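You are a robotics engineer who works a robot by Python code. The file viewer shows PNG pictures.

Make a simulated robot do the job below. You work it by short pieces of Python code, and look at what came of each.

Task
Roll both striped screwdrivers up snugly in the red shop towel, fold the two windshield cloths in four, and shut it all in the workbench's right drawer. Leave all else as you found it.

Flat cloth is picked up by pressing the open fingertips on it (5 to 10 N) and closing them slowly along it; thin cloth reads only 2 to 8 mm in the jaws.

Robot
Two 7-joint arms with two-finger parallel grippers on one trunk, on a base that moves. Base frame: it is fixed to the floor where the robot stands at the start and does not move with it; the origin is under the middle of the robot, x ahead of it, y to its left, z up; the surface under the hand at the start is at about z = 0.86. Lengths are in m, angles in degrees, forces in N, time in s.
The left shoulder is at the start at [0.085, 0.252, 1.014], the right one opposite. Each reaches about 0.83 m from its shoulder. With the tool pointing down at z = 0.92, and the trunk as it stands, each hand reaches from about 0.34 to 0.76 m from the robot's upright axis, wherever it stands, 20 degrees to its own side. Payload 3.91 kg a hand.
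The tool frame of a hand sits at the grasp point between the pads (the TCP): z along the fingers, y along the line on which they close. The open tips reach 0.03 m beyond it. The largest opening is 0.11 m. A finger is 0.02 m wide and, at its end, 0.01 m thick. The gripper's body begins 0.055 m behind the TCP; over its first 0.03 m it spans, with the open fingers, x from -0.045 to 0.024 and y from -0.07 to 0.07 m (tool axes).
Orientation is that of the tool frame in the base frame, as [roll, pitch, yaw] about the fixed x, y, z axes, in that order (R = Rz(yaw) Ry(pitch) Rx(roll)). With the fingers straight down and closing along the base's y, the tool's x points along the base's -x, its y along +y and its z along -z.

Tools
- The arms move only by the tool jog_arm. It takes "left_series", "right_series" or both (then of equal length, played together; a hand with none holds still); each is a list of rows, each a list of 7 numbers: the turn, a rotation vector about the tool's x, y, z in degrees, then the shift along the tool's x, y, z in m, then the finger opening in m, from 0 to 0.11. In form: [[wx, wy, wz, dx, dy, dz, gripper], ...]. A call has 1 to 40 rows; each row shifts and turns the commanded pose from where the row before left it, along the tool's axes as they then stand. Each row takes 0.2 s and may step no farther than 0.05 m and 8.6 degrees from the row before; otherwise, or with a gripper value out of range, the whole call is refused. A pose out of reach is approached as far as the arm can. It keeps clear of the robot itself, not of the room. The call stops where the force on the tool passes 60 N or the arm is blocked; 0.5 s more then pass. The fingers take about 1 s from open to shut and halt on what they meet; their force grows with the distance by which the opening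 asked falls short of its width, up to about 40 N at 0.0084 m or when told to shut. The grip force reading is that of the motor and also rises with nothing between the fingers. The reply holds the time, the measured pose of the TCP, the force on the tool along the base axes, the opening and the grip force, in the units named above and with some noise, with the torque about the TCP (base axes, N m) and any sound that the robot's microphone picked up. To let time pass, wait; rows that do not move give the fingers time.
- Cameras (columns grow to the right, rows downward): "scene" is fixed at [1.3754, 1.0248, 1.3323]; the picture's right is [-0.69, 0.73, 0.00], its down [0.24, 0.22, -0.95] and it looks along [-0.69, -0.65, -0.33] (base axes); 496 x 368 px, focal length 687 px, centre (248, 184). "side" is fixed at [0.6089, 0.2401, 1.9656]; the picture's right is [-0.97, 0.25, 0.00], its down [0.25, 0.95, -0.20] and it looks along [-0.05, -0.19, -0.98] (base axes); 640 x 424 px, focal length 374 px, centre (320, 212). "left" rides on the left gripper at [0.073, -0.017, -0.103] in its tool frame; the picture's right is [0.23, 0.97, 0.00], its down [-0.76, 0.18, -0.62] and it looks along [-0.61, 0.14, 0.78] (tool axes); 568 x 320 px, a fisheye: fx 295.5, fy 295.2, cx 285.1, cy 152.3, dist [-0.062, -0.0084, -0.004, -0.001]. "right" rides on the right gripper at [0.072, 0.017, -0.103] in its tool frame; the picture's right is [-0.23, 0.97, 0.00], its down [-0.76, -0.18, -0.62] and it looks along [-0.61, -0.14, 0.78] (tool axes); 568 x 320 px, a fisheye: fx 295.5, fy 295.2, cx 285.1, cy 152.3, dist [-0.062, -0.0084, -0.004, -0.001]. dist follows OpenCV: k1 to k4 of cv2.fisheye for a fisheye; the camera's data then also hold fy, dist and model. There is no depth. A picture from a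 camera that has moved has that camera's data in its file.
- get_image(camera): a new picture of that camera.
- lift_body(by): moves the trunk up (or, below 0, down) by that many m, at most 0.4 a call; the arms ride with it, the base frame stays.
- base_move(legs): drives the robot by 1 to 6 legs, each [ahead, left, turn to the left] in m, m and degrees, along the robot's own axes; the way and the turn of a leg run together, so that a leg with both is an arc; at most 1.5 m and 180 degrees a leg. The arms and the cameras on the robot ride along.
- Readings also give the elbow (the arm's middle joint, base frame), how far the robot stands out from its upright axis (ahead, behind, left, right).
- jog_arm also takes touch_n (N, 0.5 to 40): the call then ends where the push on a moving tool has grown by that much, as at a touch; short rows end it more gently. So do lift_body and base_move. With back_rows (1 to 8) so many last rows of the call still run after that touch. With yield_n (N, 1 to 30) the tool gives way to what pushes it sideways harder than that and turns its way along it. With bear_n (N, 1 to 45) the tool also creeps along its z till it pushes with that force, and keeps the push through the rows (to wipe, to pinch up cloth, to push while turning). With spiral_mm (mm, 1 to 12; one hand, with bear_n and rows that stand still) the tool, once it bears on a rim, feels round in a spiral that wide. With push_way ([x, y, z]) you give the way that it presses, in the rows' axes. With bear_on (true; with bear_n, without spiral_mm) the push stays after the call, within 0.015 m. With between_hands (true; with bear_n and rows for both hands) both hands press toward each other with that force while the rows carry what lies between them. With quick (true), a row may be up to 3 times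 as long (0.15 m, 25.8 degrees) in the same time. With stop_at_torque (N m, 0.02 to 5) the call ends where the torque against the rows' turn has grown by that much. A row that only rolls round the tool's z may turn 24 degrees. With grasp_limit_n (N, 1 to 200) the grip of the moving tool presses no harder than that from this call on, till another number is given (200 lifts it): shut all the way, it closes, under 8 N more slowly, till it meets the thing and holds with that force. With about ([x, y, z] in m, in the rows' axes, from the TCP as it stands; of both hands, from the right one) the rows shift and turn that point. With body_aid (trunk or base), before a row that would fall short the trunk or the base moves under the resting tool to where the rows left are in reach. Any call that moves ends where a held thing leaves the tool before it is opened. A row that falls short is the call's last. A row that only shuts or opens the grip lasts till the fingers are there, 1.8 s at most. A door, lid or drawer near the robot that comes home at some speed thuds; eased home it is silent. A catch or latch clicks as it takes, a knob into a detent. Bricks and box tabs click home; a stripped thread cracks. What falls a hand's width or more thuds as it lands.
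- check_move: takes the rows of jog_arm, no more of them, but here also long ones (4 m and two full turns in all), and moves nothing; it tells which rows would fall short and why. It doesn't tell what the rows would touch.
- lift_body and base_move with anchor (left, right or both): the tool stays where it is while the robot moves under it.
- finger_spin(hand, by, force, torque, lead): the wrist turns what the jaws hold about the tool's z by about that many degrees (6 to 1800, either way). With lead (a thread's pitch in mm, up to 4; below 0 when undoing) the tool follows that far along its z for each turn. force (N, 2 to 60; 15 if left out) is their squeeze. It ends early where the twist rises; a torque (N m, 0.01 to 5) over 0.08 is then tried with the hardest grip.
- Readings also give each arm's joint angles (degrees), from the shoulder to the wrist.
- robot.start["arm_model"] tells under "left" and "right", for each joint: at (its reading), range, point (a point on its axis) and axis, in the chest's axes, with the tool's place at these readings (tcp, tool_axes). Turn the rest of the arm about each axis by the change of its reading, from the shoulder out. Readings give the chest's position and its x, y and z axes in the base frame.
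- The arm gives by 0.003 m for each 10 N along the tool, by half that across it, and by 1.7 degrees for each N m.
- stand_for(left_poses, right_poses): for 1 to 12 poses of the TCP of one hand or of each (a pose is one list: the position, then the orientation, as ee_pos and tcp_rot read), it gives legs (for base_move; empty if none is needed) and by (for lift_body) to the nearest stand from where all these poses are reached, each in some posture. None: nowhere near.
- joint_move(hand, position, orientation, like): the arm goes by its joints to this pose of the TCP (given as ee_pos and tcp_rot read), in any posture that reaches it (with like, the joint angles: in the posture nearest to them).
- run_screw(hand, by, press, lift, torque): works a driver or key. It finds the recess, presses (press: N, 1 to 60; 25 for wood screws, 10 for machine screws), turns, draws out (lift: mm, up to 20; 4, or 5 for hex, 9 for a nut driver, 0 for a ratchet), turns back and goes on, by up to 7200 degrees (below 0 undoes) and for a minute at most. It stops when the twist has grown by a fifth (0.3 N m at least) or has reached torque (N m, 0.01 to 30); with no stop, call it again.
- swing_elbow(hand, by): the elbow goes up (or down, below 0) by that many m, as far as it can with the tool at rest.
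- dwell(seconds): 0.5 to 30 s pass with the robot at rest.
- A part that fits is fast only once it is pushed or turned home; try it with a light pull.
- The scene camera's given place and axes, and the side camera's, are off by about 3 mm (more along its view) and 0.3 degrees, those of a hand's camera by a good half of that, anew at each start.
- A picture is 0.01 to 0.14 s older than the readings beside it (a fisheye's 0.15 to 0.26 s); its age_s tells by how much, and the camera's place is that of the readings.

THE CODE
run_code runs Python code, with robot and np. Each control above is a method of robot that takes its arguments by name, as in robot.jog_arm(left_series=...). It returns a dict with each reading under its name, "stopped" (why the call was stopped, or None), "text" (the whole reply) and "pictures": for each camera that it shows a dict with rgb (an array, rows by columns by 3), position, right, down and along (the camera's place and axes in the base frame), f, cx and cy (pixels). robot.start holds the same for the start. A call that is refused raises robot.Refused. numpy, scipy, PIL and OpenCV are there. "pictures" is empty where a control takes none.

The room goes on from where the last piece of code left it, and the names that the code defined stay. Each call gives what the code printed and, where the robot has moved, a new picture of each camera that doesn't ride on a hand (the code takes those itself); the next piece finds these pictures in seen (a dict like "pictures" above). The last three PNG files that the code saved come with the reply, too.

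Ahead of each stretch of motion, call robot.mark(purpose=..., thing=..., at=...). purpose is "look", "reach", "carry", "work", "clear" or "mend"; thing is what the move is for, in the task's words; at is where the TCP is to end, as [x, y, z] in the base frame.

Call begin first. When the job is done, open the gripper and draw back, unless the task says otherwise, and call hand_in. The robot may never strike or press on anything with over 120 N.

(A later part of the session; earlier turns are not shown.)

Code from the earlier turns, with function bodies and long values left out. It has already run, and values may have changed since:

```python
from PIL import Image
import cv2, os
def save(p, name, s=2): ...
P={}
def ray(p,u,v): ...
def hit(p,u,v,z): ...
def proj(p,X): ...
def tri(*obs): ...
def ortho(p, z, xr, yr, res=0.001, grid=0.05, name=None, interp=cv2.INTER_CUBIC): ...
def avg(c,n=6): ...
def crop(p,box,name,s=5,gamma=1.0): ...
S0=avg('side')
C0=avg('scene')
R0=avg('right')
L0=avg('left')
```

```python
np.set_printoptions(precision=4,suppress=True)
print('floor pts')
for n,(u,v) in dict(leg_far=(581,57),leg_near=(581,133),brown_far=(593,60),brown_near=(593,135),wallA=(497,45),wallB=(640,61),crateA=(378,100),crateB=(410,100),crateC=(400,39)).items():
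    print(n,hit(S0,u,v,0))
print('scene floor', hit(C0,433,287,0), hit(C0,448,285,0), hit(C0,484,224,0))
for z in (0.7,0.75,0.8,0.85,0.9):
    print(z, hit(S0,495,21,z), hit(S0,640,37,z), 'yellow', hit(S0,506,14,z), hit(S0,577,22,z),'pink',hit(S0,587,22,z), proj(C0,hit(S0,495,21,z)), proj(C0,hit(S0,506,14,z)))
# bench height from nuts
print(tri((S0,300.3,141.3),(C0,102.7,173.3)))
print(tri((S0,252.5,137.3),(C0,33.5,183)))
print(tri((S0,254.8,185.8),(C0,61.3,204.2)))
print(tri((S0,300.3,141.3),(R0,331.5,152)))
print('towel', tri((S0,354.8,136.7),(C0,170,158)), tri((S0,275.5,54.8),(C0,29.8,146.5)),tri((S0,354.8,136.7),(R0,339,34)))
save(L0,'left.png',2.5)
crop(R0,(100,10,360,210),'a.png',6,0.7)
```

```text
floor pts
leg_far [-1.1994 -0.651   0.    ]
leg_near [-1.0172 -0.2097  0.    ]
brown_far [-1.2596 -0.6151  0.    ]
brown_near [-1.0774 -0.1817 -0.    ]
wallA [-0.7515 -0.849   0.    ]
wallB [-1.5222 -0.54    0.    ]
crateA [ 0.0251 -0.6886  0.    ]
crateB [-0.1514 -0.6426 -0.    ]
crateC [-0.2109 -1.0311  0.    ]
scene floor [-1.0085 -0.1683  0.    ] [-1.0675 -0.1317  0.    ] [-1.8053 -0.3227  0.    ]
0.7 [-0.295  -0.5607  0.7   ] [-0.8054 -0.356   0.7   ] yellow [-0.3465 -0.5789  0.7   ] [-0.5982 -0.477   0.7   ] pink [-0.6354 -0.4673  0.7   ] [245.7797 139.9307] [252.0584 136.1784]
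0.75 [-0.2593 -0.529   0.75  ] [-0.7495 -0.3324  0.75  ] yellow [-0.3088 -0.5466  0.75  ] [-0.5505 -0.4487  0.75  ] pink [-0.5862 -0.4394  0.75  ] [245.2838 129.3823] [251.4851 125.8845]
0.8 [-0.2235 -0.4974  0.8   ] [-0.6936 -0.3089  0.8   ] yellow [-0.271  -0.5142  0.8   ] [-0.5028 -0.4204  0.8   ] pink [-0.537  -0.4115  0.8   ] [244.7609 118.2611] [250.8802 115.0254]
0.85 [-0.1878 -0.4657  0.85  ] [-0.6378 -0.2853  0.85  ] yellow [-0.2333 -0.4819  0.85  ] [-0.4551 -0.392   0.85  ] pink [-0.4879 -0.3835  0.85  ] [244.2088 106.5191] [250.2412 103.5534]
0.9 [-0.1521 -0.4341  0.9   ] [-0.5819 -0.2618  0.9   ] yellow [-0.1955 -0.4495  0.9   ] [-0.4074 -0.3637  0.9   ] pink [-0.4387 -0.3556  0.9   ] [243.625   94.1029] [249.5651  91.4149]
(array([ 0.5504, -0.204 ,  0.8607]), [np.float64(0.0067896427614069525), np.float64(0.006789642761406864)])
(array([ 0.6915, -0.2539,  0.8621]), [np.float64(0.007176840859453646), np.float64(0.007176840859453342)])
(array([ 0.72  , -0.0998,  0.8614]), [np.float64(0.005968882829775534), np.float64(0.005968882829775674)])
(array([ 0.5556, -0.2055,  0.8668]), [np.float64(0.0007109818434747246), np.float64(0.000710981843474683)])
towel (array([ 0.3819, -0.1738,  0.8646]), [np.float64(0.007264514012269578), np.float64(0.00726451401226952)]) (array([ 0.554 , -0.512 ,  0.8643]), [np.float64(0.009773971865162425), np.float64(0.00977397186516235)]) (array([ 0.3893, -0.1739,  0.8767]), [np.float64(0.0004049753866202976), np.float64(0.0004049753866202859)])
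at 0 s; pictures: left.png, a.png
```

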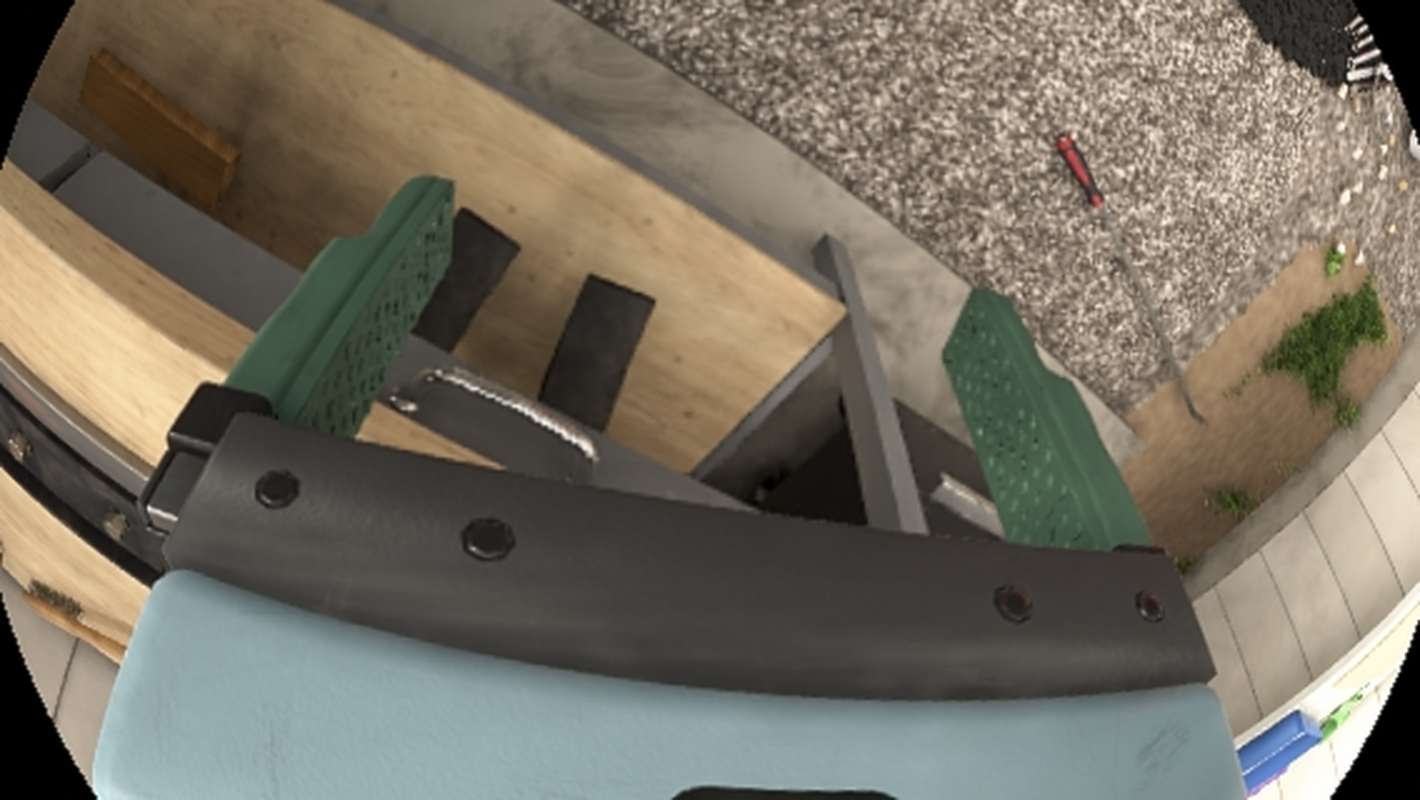

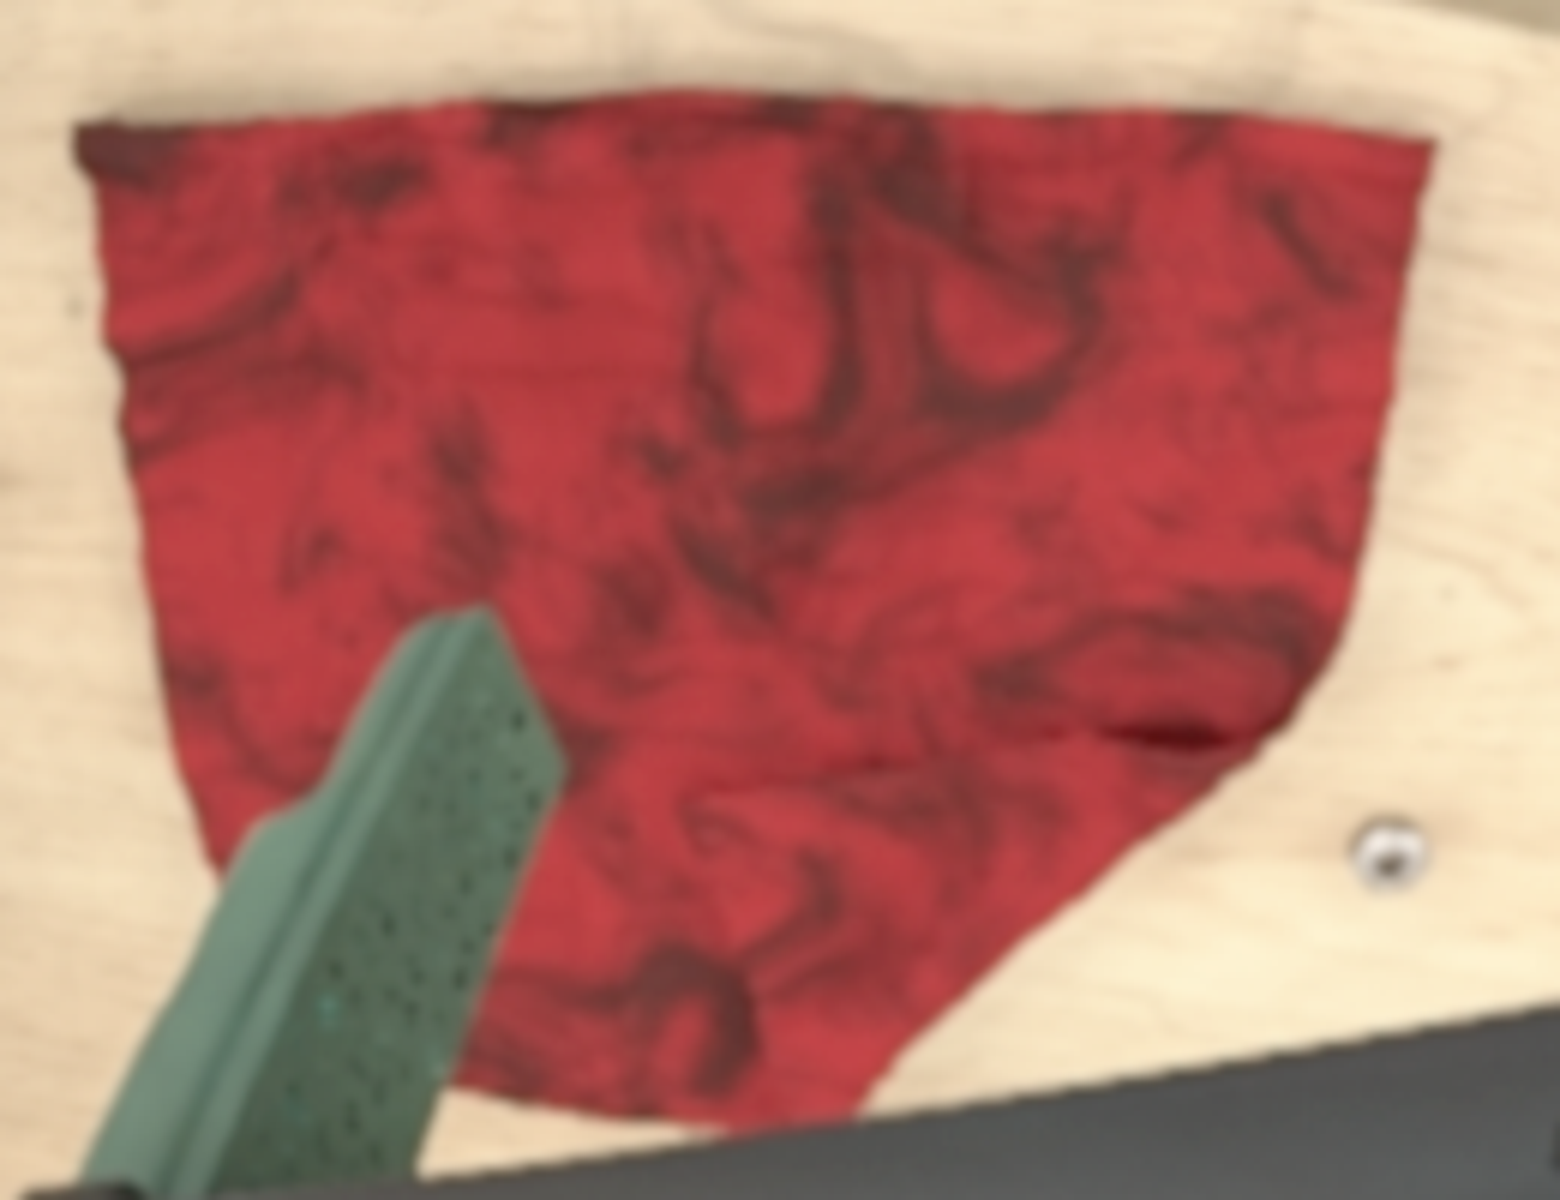

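```python
from scipy.spatial.transform import Rotation as Rot, Slerp
# bench edge
e1=hit(S0,329,420,0.86); e2=hit(S0,363,125,0.86); print(e1,e2, np.degrees(np.arctan2(e1[0]-e2[0],e1[1]-e2[1])))
TH=-np.arctan2(e1[0]-e2[0],e1[1]-e2[1])
U=np.array([np.cos(TH),np.sin(TH),0]); V=np.array([-np.sin(TH),np.cos(TH),0]); Z=np.array([0,0,1.])
def B(u,v,z): return u*U+v*V+z*Z
def toB(p): p=np.asarray(p); return np.stack([p@U,p@V,p[...,2]],-1)
print('edge',toB(e1),toB(e2),'right corner',toB(hit(C0,113,105,0.86)))
def orthoB(p,z,ur,vr,res=0.0005,grid=0.02,name=None,gamma=0.75,marks=()):
    us=np.arange(ur[1],ur[0],-res); vs=np.arange(vr[1],vr[0],-res)
    A,Bv=np.meshgrid(us,vs,indexing='ij')
    X=A[...,None]*U+Bv[...,None]*V+z*Z
    uv=proj(p,X).astype(np.float32)
    im=cv2.remap(np.asarray(p['rgb']).astype(np.uint8),uv[...,0],uv[...,1],cv2.INTER_CUBIC)
    im=np.ascontiguousarray((255*(im/255.)**gamma).astype(np.uint8))
    if grid:
        ov=im.copy()
        gu=np.arange(np.ceil(ur[0]/grid)*grid,ur[1],grid); gv=np.arange(np.ceil(vr[0]/grid)*grid,vr[1],grid)
        for x in gu:
            r=int(round((ur[1]-x)/res)); cv2.line(ov,(0,r),(im.shape[1],r),(0,255,255),1)
        for y in gv:
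            c=int(round((vr[1]-y)/res)); cv2.line(ov,(c,0),(c,im.shape[0]),(0,255,255),1)
        im=cv2.addWeighted(ov,0.25,im,0.75,0)
        for x in gu:
            r=int(round((ur[1]-x)/res)); cv2.putText(im,'%.2f'%x,(2,r+4),0,0.4,(0,0,255),1)
        for y in gv:
            c=int(round((vr[1]-y)/res)); cv2.putText(im,'%.2f'%y,(c-18,12),0,0.4,(0,0,255),1)
    for m in marks:
        cv2.drawMarker(im,(int(round((vr[1]-m[1])/res)),int(round((ur[1]-m[0])/res))),(0,255,0),cv2.MARKER_CROSS,14,1)
    if name: Image.fromarray(im).save(name)
    return im
orthoB(R0,0.866,(0.38,0.78),(-0.36,0.08),0.0004,0.02,'a.png');
orthoB(S0,0.866,(0.38,0.78),(-0.36,0.08),0.0004,0.02,'b.png');
orthoB(S0,0.874,(0.54,0.74),(0.44,0.78),0.0003,0.02,'c.png');
# left drawer handle, from the left camera, on planes of constant u
def hitU(p,a,b,u):
    o,d=ray(p,a,b); t=(u-o@U)/(d@U); return toB(o+t*d)
for u in (0.40,0.42,0.44):
    print(u,'gap bottom',hitU(L0,37,60,u),'gap top',hitU(L0,20,76,u),'handle',hitU(L0,172,149,u-0.03),hitU(L0,238,180,u-0.03))
```

```text
[0.6744 0.5877 0.86  ] [ 0.3506 -0.2119  0.86  ] 22.047463951518974
edge [0.4045 0.7979 0.86  ] [ 0.4045 -0.0648  0.86  ] right corner [ 0.3879 -0.6543  0.86  ]
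0.4 gap bottom [0.4    0.253  0.7691] gap top [0.4    0.2576 0.8208] handle [0.37   0.541  0.8182] [0.37   0.6349 0.8136]
0.42 gap bottom [0.42   0.2326 0.7463] gap top [0.42   0.2375 0.8017] handle [0.39   0.5414 0.7966] [0.39   0.6428 0.7916]
0.44 gap bottom [0.44   0.2121 0.7235] gap top [0.44   0.2173 0.7826] handle [0.41   0.5417 0.775 ] [0.41   0.6507 0.7696]
at 0 s; pictures: a.png, b.png, c.png
```

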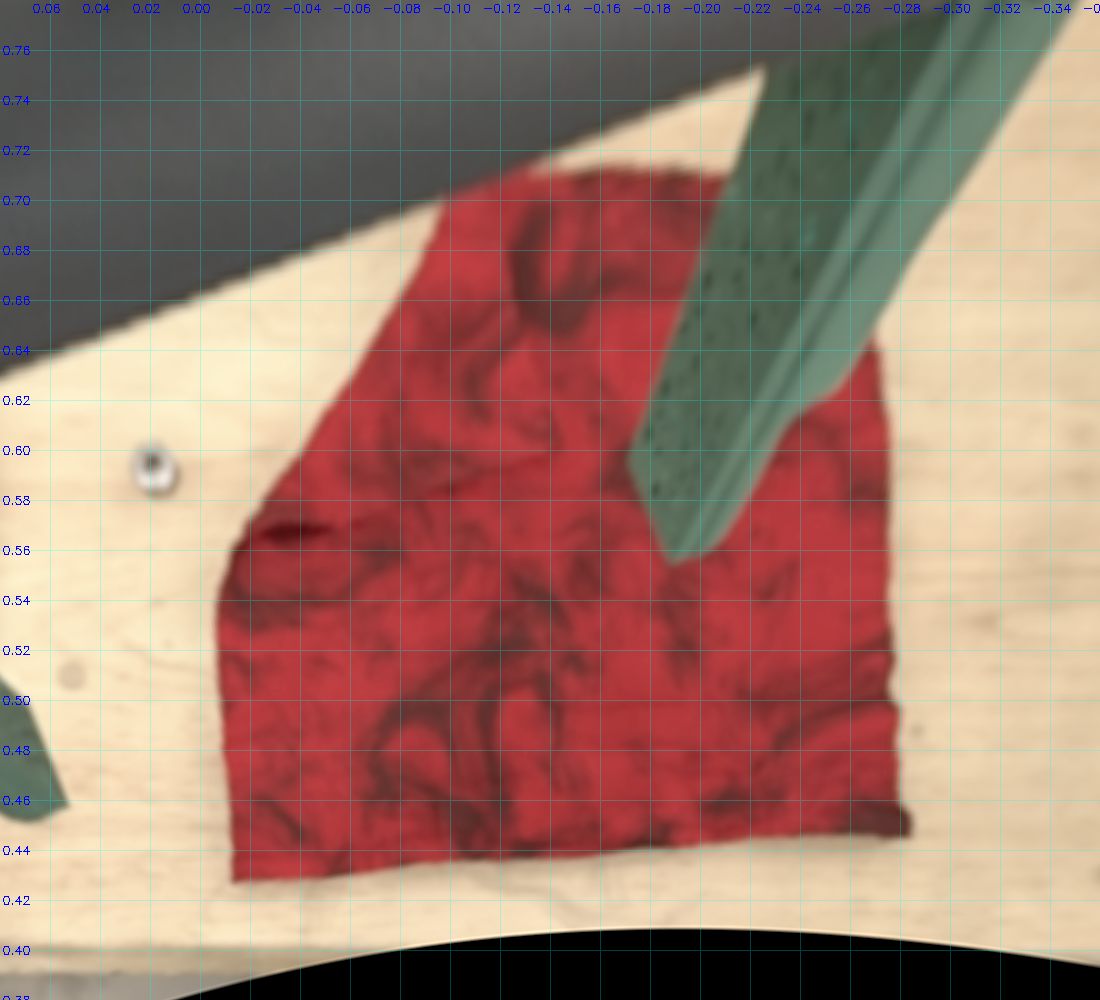

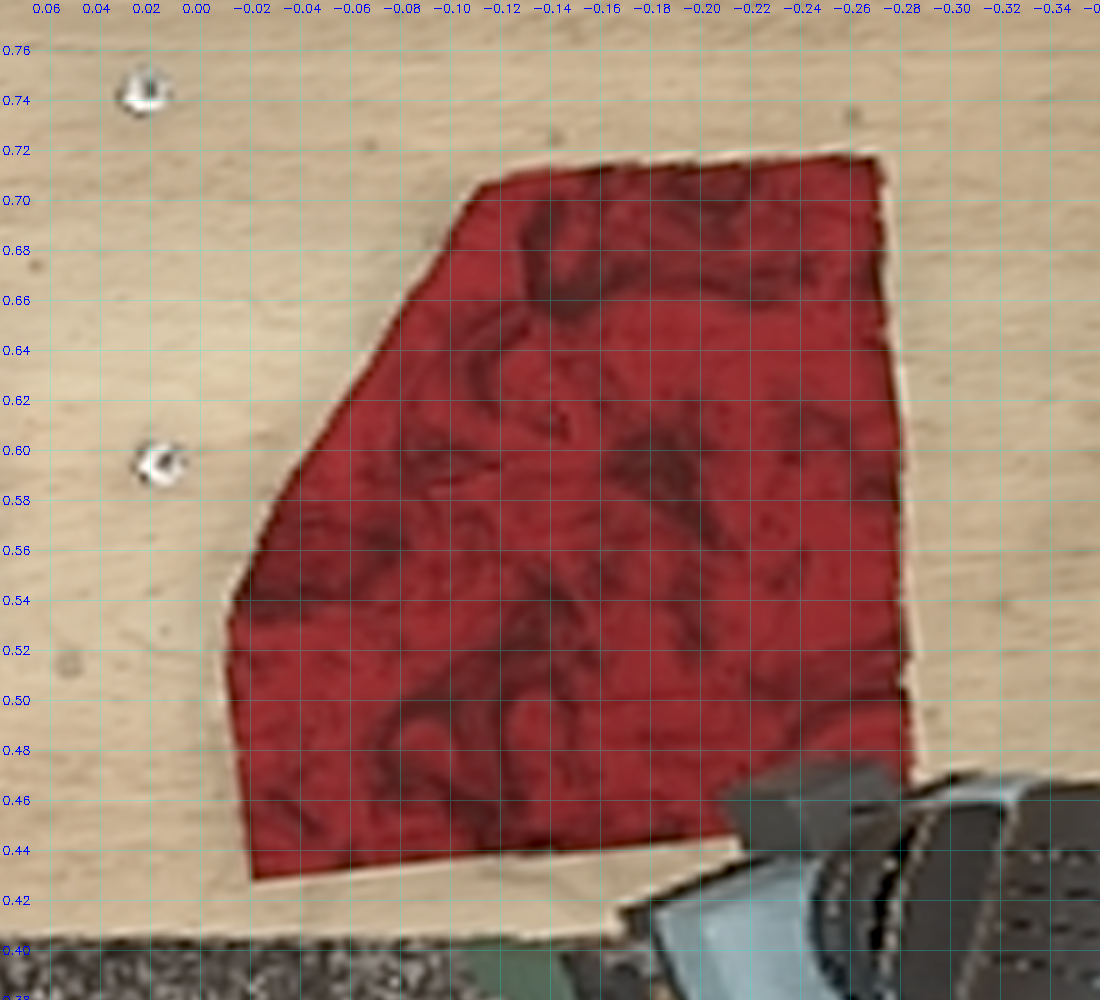

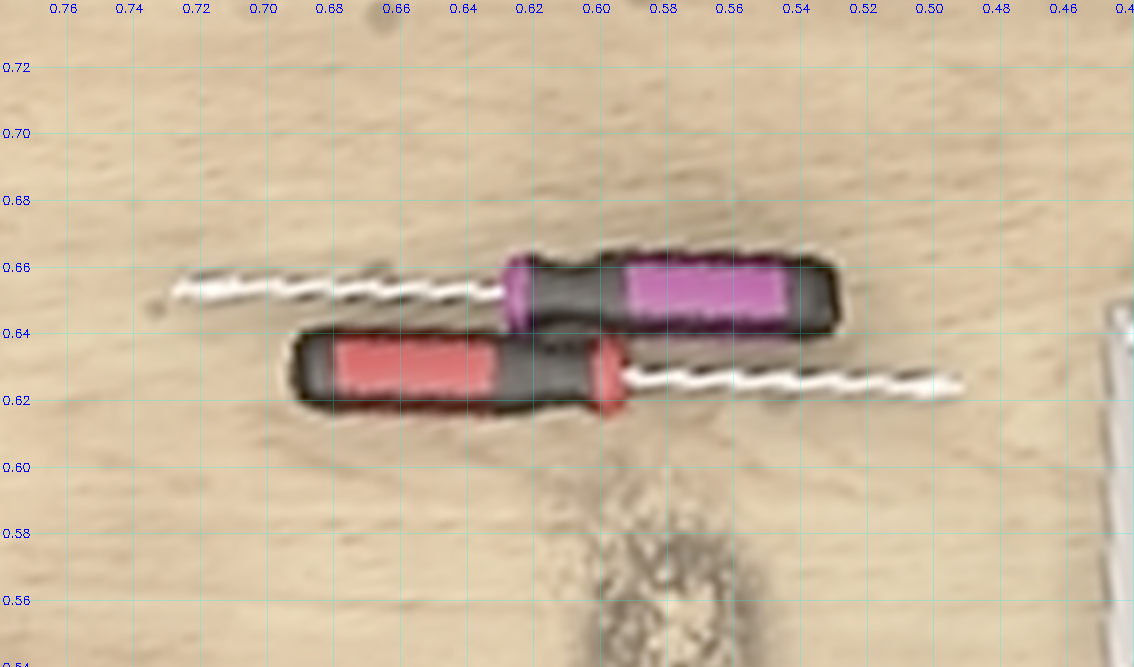

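```python
ST=dict(robot.start); GR={'left':0.11,'right':0.11}
def upd(r):
    for k,v in r.items():
        if k not in('pictures',): ST[k]=v
    return r
def pose(h):
    return np.array(ST[h+'_ee_pos'],float), Rot.from_euler('xyz',ST[h+'_tcp_rot'],degrees=True)
def nrm(a): a=np.asarray(a,float); return a/np.linalg.norm(a)
def RZY(z,y):
    z=nrm(z); y=np.asarray(y,float); y=nrm(y-(y@z)*z); return Rot.from_matrix(np.stack([np.cross(y,z),y,z],1))
def Rd(a):
    # fingers down, tool y at angle a (deg) from the bench's u axis
    return RZY(-Z, np.cos(np.radians(a))*U+np.sin(np.radians(a))*V)
def seg_n(a,b,v,w):
    return max(np.linalg.norm(b[0]-a[0])/v, np.degrees((a[1].inv()*b[1]).magnitude())/w, 1e-3)
def sample(paths,v=0.03,w=6.5,smooth=3,nmin=1):
    # paths: {hand:[(p,R,g),...]} with equal numbers of waypoints; v m/row, w deg/row
    hs=list(paths); full={h:[(*pose(h),GR[h])]+list(paths[h]) for h in hs}
    K=len(full[hs[0]])-1
    vs=np.broadcast_to(v,K)
    d=[max(seg_n(full[h][k],full[h][k+1],vs[k],w) for h in hs) for k in range(K)]
    T=np.concatenate([[0],np.cumsum(d)]); n=max(int(np.ceil(T[-1])),nmin)
    ts=np.linspace(0,T[-1],n+1); out={}
    for h in hs:
        f=full[h]; ps=np.array([a[0] for a in f]); gs=np.array([a[2] for a in f])
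        Pp=np.stack([np.interp(ts,T,ps[:,i]) for i in range(3)],1); G=np.interp(ts,T,gs)
        Rs=Slerp(T,Rot.concatenate([a[1] for a in f]))(np.clip(ts,0,T[-1]))
        seq=[]
        for i in range(1,n+smooth):
            idx=np.clip(np.arange(i-smooth+1,i+1),0,n)
            seq.append((Pp[idx].mean(0),Rs[idx].mean(),G[idx].mean()))
        out[h]=seq
    return out
def torows(h,seq,start=None):
    p,R=pose(h) if start is None else start; rows=[]
    for q,S,g in seq:
        rows.append([*np.degrees((R.inv()*S).as_rotvec()),*R.inv().apply(q-p),float(np.clip(g,0,0.11))]); p,R=q,S
    return [[float(x) for x in r] for r in rows]
def show(r=None):
    for h in('left','right'):
        p,R=pose(h); M=R.as_matrix()
        print(h,'B',toB(p),'z',toB(M[:,2]).round(2),'y',toB(M[:,1]).round(2),'F',toB(np.array(ST[h+'_wrist_force'])).round(1),'op',ST[h+'_opening'],'gf',ST[h+'_grasp_force'],'q',ST[h+'_joint angles'])
    x,y,a=ST['robot x, y, heading']
    print('t',ST['time_s'],'base B',toB(np.array([x,y,0]))[:2],'head',round(a-np.degrees(TH),1),'chest',toB(np.array(ST['chest position'])),'stopped',ST.get('stopped'))
    if r is not None:
        ex=[l for l in r['text'].split('\n') if not l.split(':')[0] in ST]
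        if ex: print(ex)
def jog(rows,**kw):
    n=len(next(iter(rows.values()))); r=None
    for i in range(0,n,40):
        r=upd(robot.jog_arm(**{h+'_series':rows[h][i:i+40] for h in rows},**kw))
        for h in rows: GR[h]=rows[h][i:i+40][-1][6]
        if r['stopped']: break
    return r
def check(rows):
    n=len(next(iter(rows.values())))
    return robot.check_move(**{h+'_series':rows[h][:40] for h in rows})['text']
def mk(paths,**k):
    s=sample(paths,**k); return {h:torows(h,s[h]) for h in s}
def go(paths,v=0.03,w=6.5,smooth=3,nmin=1,dry=False,**kw):
    rows=mk(paths,v=v,w=w,smooth=smooth,nmin=nmin)
    if dry: print(len(next(iter(rows.values()))),'rows;',check(rows)); return
    r=jog(rows,**kw); show(r); return r
def mark(purpose,thing,at): robot.mark(purpose=purpose,thing=thing,at=[float(x) for x in at])
def cam(c): return robot.get_image(camera=c)['pictures'][c]
tip=np.array([0.598,-0.143]); nf=nrm([0.52,0.855]); aF=np.degrees(np.arctan2(nf[1],nf[0]))
c=tip+0.03*nf
tgt=B(c[0],c[1],0.935)
go({'right':[(tgt,Rd(aF),0.036)]},dry=True)
```

```text
11 rows; every row is in reach
at 0 s; pictures: scene, side
```

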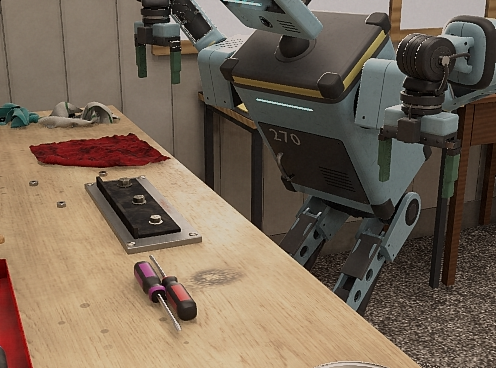

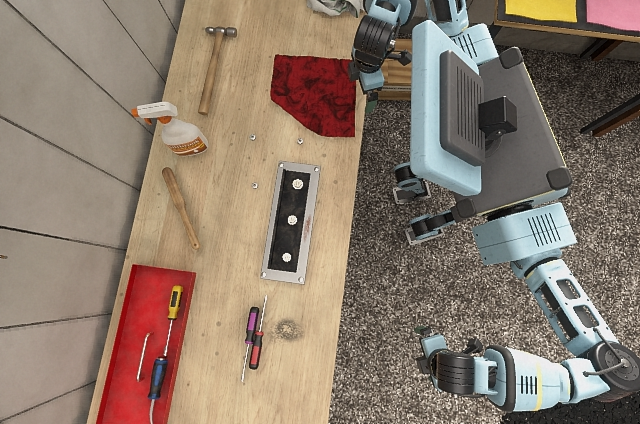

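```python
tgt=B(c[0],c[1],0.925)
mark('reach','red shop towel (flipped corner)',B(c[0],c[1],0.895))
r=go({'right':[(tgt+0.04*Z-0.02*U,Rd(aF),0.045),(tgt,Rd(aF),0.036)]})
print(r['text'])
R1=avg('right',4); save(R1,'a.png',2.5)
orthoB(R1,0.866,(0.50,0.74),(-0.26,0.04),0.0003,0.02,'b.png',marks=[c,tip]);
```

```text
left B [0.1838 0.579  0.9815] z [-0.   -0.01 -1.  ] y [-0.37  0.93 -0.01] F [ 0.3 -0.1 -0.2] op 0.1099 gf 0.0 q [44.0, 116.3, 0.1, 112.7, 118.1, -89.0, 20.0]
right B [ 0.6146 -0.1171  0.9243] z [-0.  0. -1.] y [ 0.52  0.85 -0.  ] F [-0.1  0.1  0. ] op 0.035 gf 0.0 q [-3.1, 136.0, 32.3, 99.2, -56.4, 71.7, -95.6]
t 3.0 base B [ 0.0013 -0.0028] head 21.9 chest [0.0637 0.0257 1.0256] stopped None
time_s: 3.0
left_ee_pos: [0.3877, 0.4677, 0.9815]
left_tcp_rot: [-179.7, -0.4, 179.8]
left_wrist_force: [0.2, -0.2, -0.2]
left_torque: [0.05, 0.02, -0.01]
left_opening: 0.1099
left_grasp_force: 0.0
left_joint angles: [44.0, 116.3, 0.1, 112.7, 118.1, -89.0, 20.0]
left_elbow: [0.0911, 0.55, 1.1642]
right_ee_pos: [0.5257, -0.3392, 0.9243]
right_tcp_rot: [-179.9, -0.2, 126.7]
right_wrist_force: [-0.1, 0.1, 0.0]
right_torque: [0.0, -0.02, 0.0]
right_opening: 0.035
right_grasp_force: 0.0
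right_joint angles: [-3.1, 136.0, 32.3, 99.2, -56.4, 71.7, -95.6]
right_elbow: [0.2591, -0.4721, 1.1961]
right joints allow a turn about the tool's z of: [270.0, -80.0]
trunk travel left (down, up): [-0.273, 0.241]
robot x, y, heading: [0.0002, -0.0031, -0.1]
stands out: [0.58, 0.32, 0.63, 0.55]
chest position: [0.0687, -0.0001, 1.0256]
chest axes: [[0.8194, 0.0, -0.5732], [0.0, 1.0, 0.0], [0.5732, 0.0, 0.8194]]
at 3 s; pictures: scene, side, a.png, b.png
```

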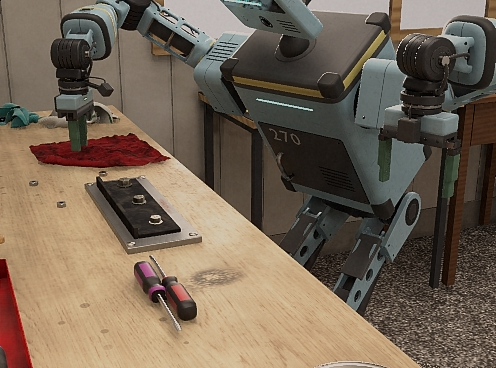

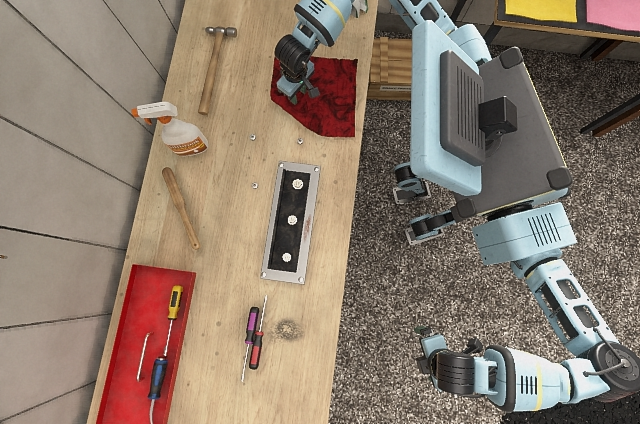

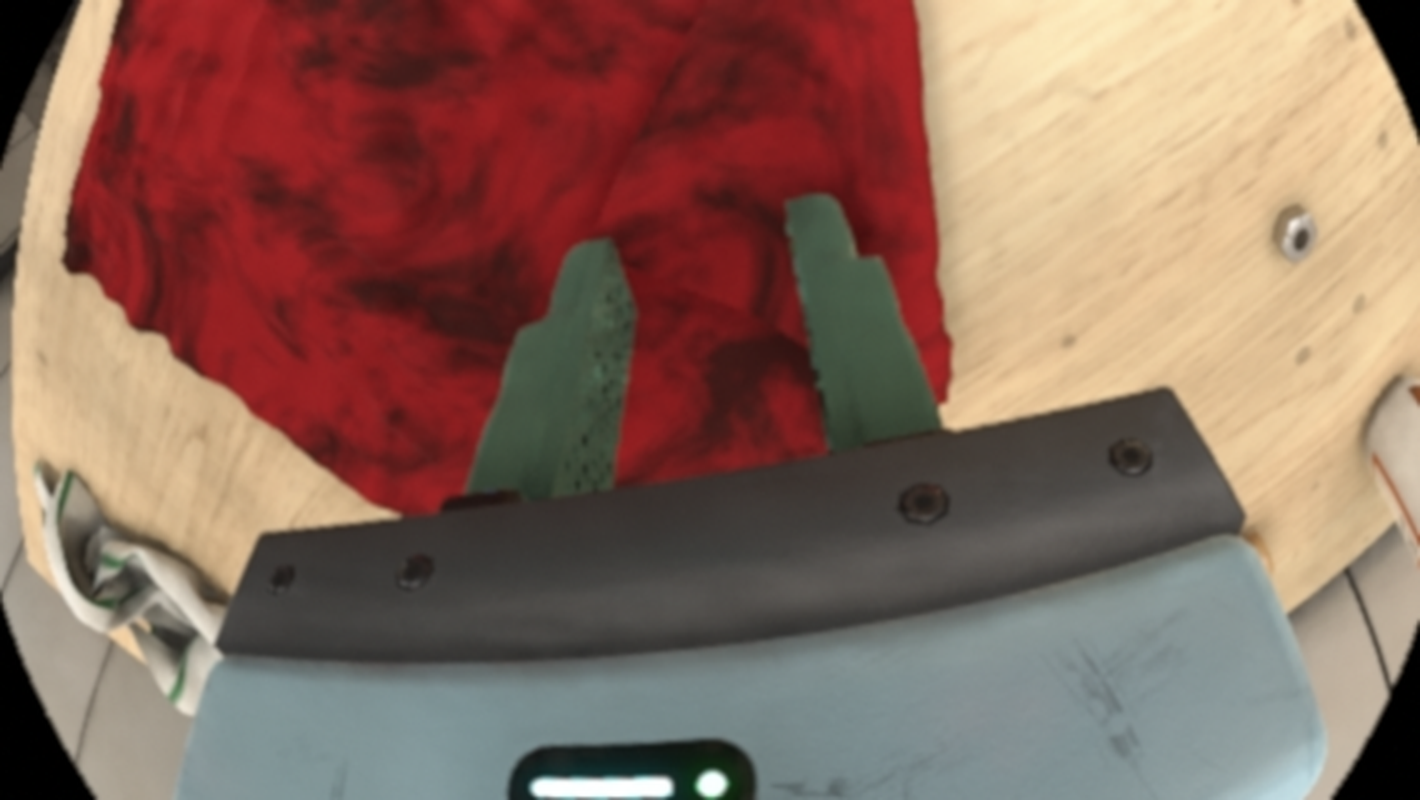

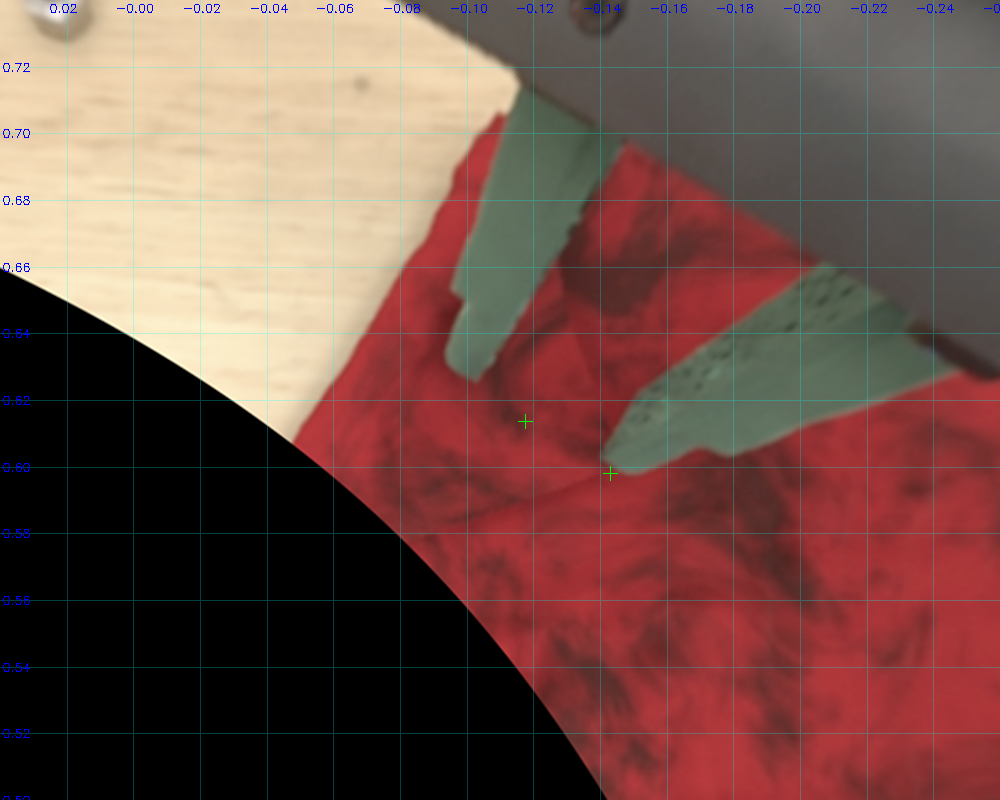

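```python
def still(h,n,g=None): return [[0,0,0,0,0,0,GR[h] if g is None else g] for _ in range(n)]
def down(hs,dist,step=0.004,touch=2,pre=0):
    rows={}
    for h in hs:
        p,R=pose(h); d=R.inv().apply(-Z)
        rows[h]=[[0,0,0,*[float(x) for x in d*step],GR[h]] for _ in range(int(round(dist/step)))]
    r=jog(rows,touch_n=touch); show(r); return r
r=down(['right'],0.048,0.003,2.0)
R2=avg('right',3); save(R2,'a.png',2.5)
```

```text
left B [0.1837 0.5791 0.9814] z [-0.   -0.01 -1.  ] y [-0.37  0.93 -0.01] F [ 0.   0.  -0.1] op 0.1099 gf 0.1 q [44.0, 116.3, 0.1, 112.7, 118.1, -89.0, 20.0]
right B [ 0.6145 -0.1168  0.8961] z [-0.  0. -1.] y [ 0.52  0.85 -0.  ] F [0.1 0.1 1. ] op 0.035 gf 0.1 q [-5.6, 135.8, 31.3, 100.6, -58.3, 68.0, -94.6]
t 5.9 base B [ 0.0013 -0.0028] head 21.9 chest [0.0636 0.0258 1.0255] stopped stopped in row 12 (right hand): the force on the tool changed by as much as was asked; the commanded pose now lies on the row's line, as far along as the tool got
at 6 s; pictures: scene, side, a.png
```

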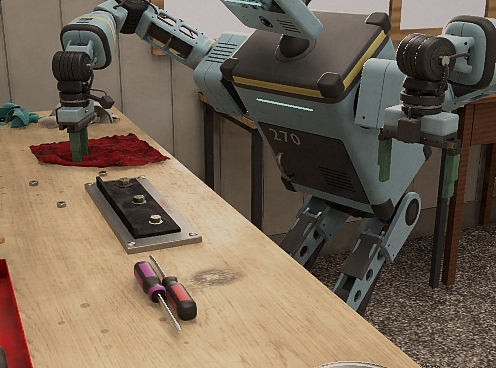

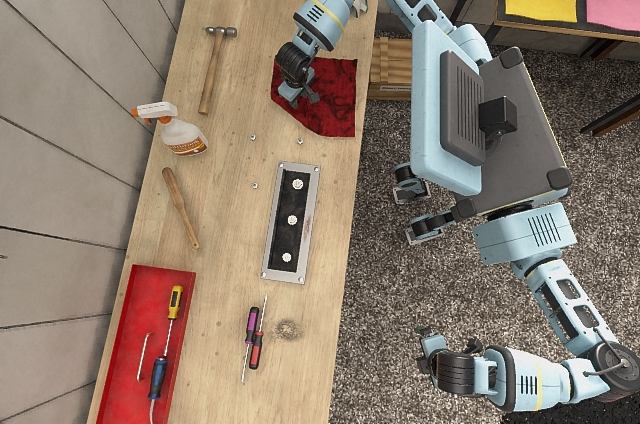

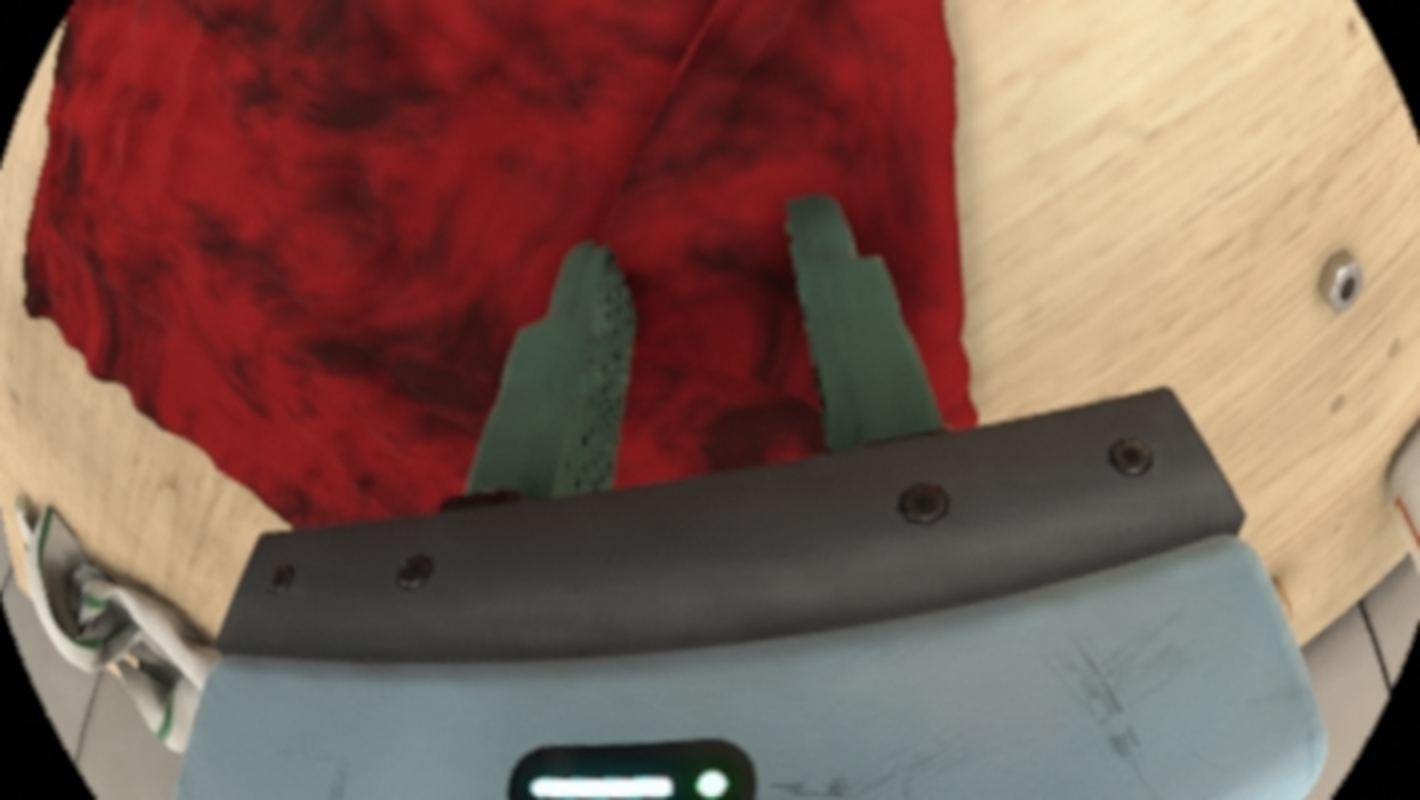

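```python
S1=avg('side',3)
mark('work','red shop towel (pinch flipped corner)',B(0.606,-0.131,0.896))
gs=np.linspace(0.036,0.0,9)[1:]
rows=[[0,0,0,0,-0.0018,0.00003,float(g)] for g in gs]+still('right',2,0.0)
r=jog({'right':rows}); show(r)
R3=avg('right',3); save(R3,'a.png',2.5)
S2=avg('side',3); crop(S2,(250,30,390,160),'b.png',7,0.7)
```

```text
left B [0.1837 0.5791 0.9814] z [-0.   -0.01 -1.  ] y [-0.37  0.93 -0.01] F [ 0.2 -0.1 -0.1] op 0.1099 gf 0.2 q [44.0, 116.3, 0.1, 112.7, 118.1, -89.0, 20.0]
right B [ 0.6066 -0.129   0.8961] z [-0.  0. -1.] y [ 0.52  0.86 -0.  ] F [0.1 0.3 0.5] op 0.001 gf 0.4 q [-3.5, 133.7, 29.9, 103.1, -59.5, 68.2, -94.3]
t 7.9 base B [ 0.0013 -0.0028] head 21.9 chest [0.0637 0.0258 1.0255] stopped None
at 8 s; pictures: scene, side, a.png, b.png
```

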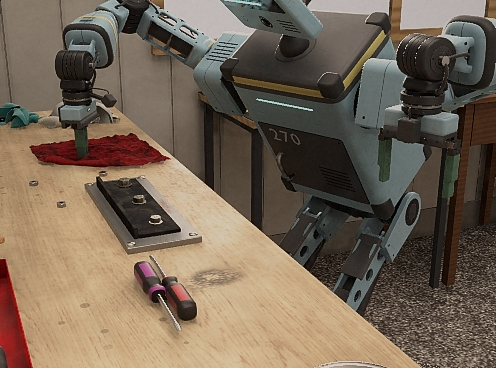

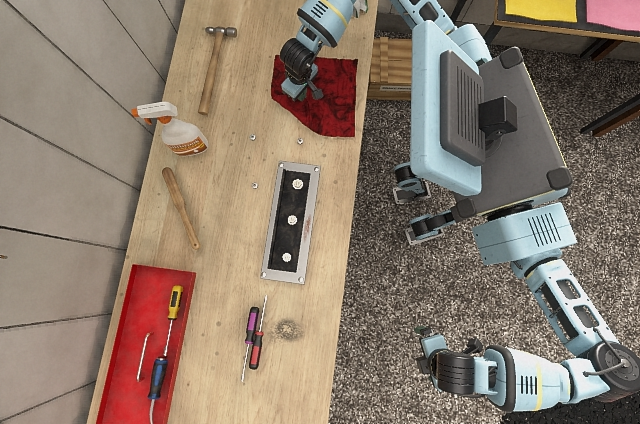

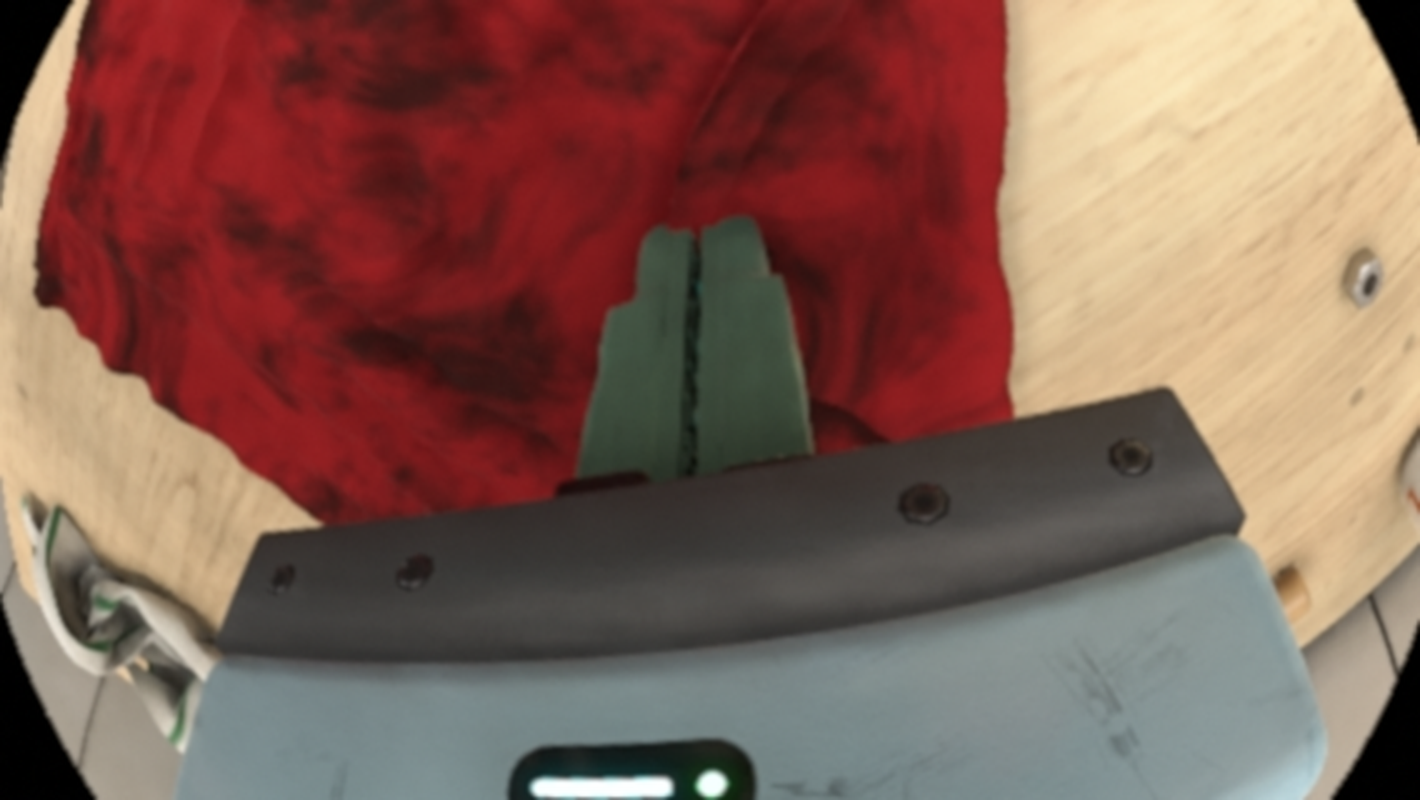

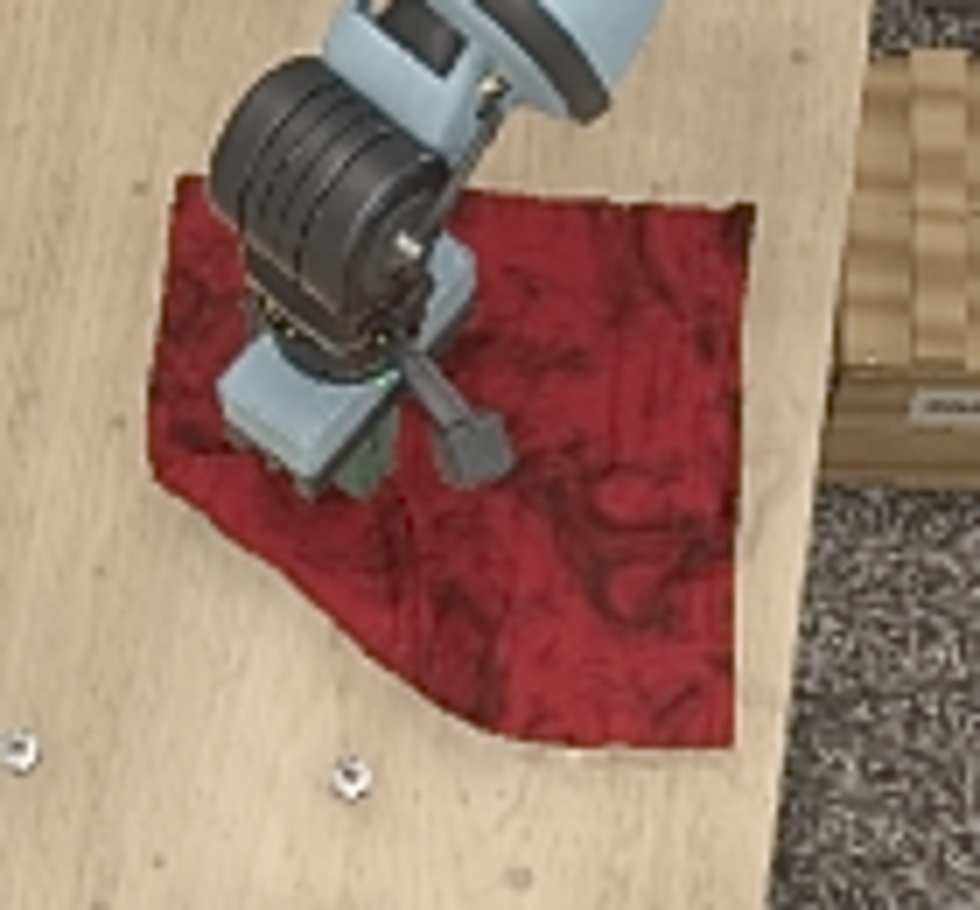

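```python
mark('mend','red shop towel (pinch flipped corner)',B(0.617,-0.113,0.893))
cc=tip+0.036*nf
go({'right':[(B(0.609,-0.126,0.902),Rd(aF),0.015),(B(cc[0],cc[1],0.902),Rd(aF),0.046),(B(cc[0],cc[1],0.897),Rd(aF),0.046)]},v=0.006,smooth=2)
r=jog({'right':still('right',5)},bear_n=6); show(r)
R3=avg('right',3); save(R3,'a.png',2.5)
```

```text
left B [0.1838 0.579  0.9815] z [-0.   -0.01 -1.  ] y [-0.37  0.93 -0.01] F [0. 0. 0.] op 0.1099 gf 0.0 q [44.0, 116.3, 0.1, 112.7, 118.1, -89.0, 20.0]
right B [ 0.6163 -0.1124  0.8965] z [ 0. -0. -1.] y [ 0.52  0.85 -0.  ] F [-0.2 -0.1  0.2] op 0.0452 gf 0.1 q [-5.9, 136.7, 31.5, 100.2, -58.3, 67.7, -93.8]
t 9.4 base B [ 0.0013 -0.0028] head 21.9 chest [0.0637 0.0257 1.0255] stopped None
left B [0.1834 0.579  0.9815] z [-0.   -0.01 -1.  ] y [-0.37  0.93 -0.01] F [ 0.1 -0.2  0.3] op 0.1099 gf 0.0 q [44.0, 116.2, 0.1, 112.7, 118.1, -89.0, 20.0]
right B [ 0.6163 -0.1122  0.8956] z [ 0.01 -0.   -1.  ] y [0.52 0.85 0.  ] F [-0.4 -1.2  5.9] op 0.0452 gf 0.1 q [-6.0, 136.7, 31.5, 100.3, -58.5, 67.4, -93.7]
t 10.6 base B [ 0.0013 -0.0028] head 21.9 chest [0.0633 0.0256 1.0256] stopped None
at 11 s; pictures: scene, side, a.png
```

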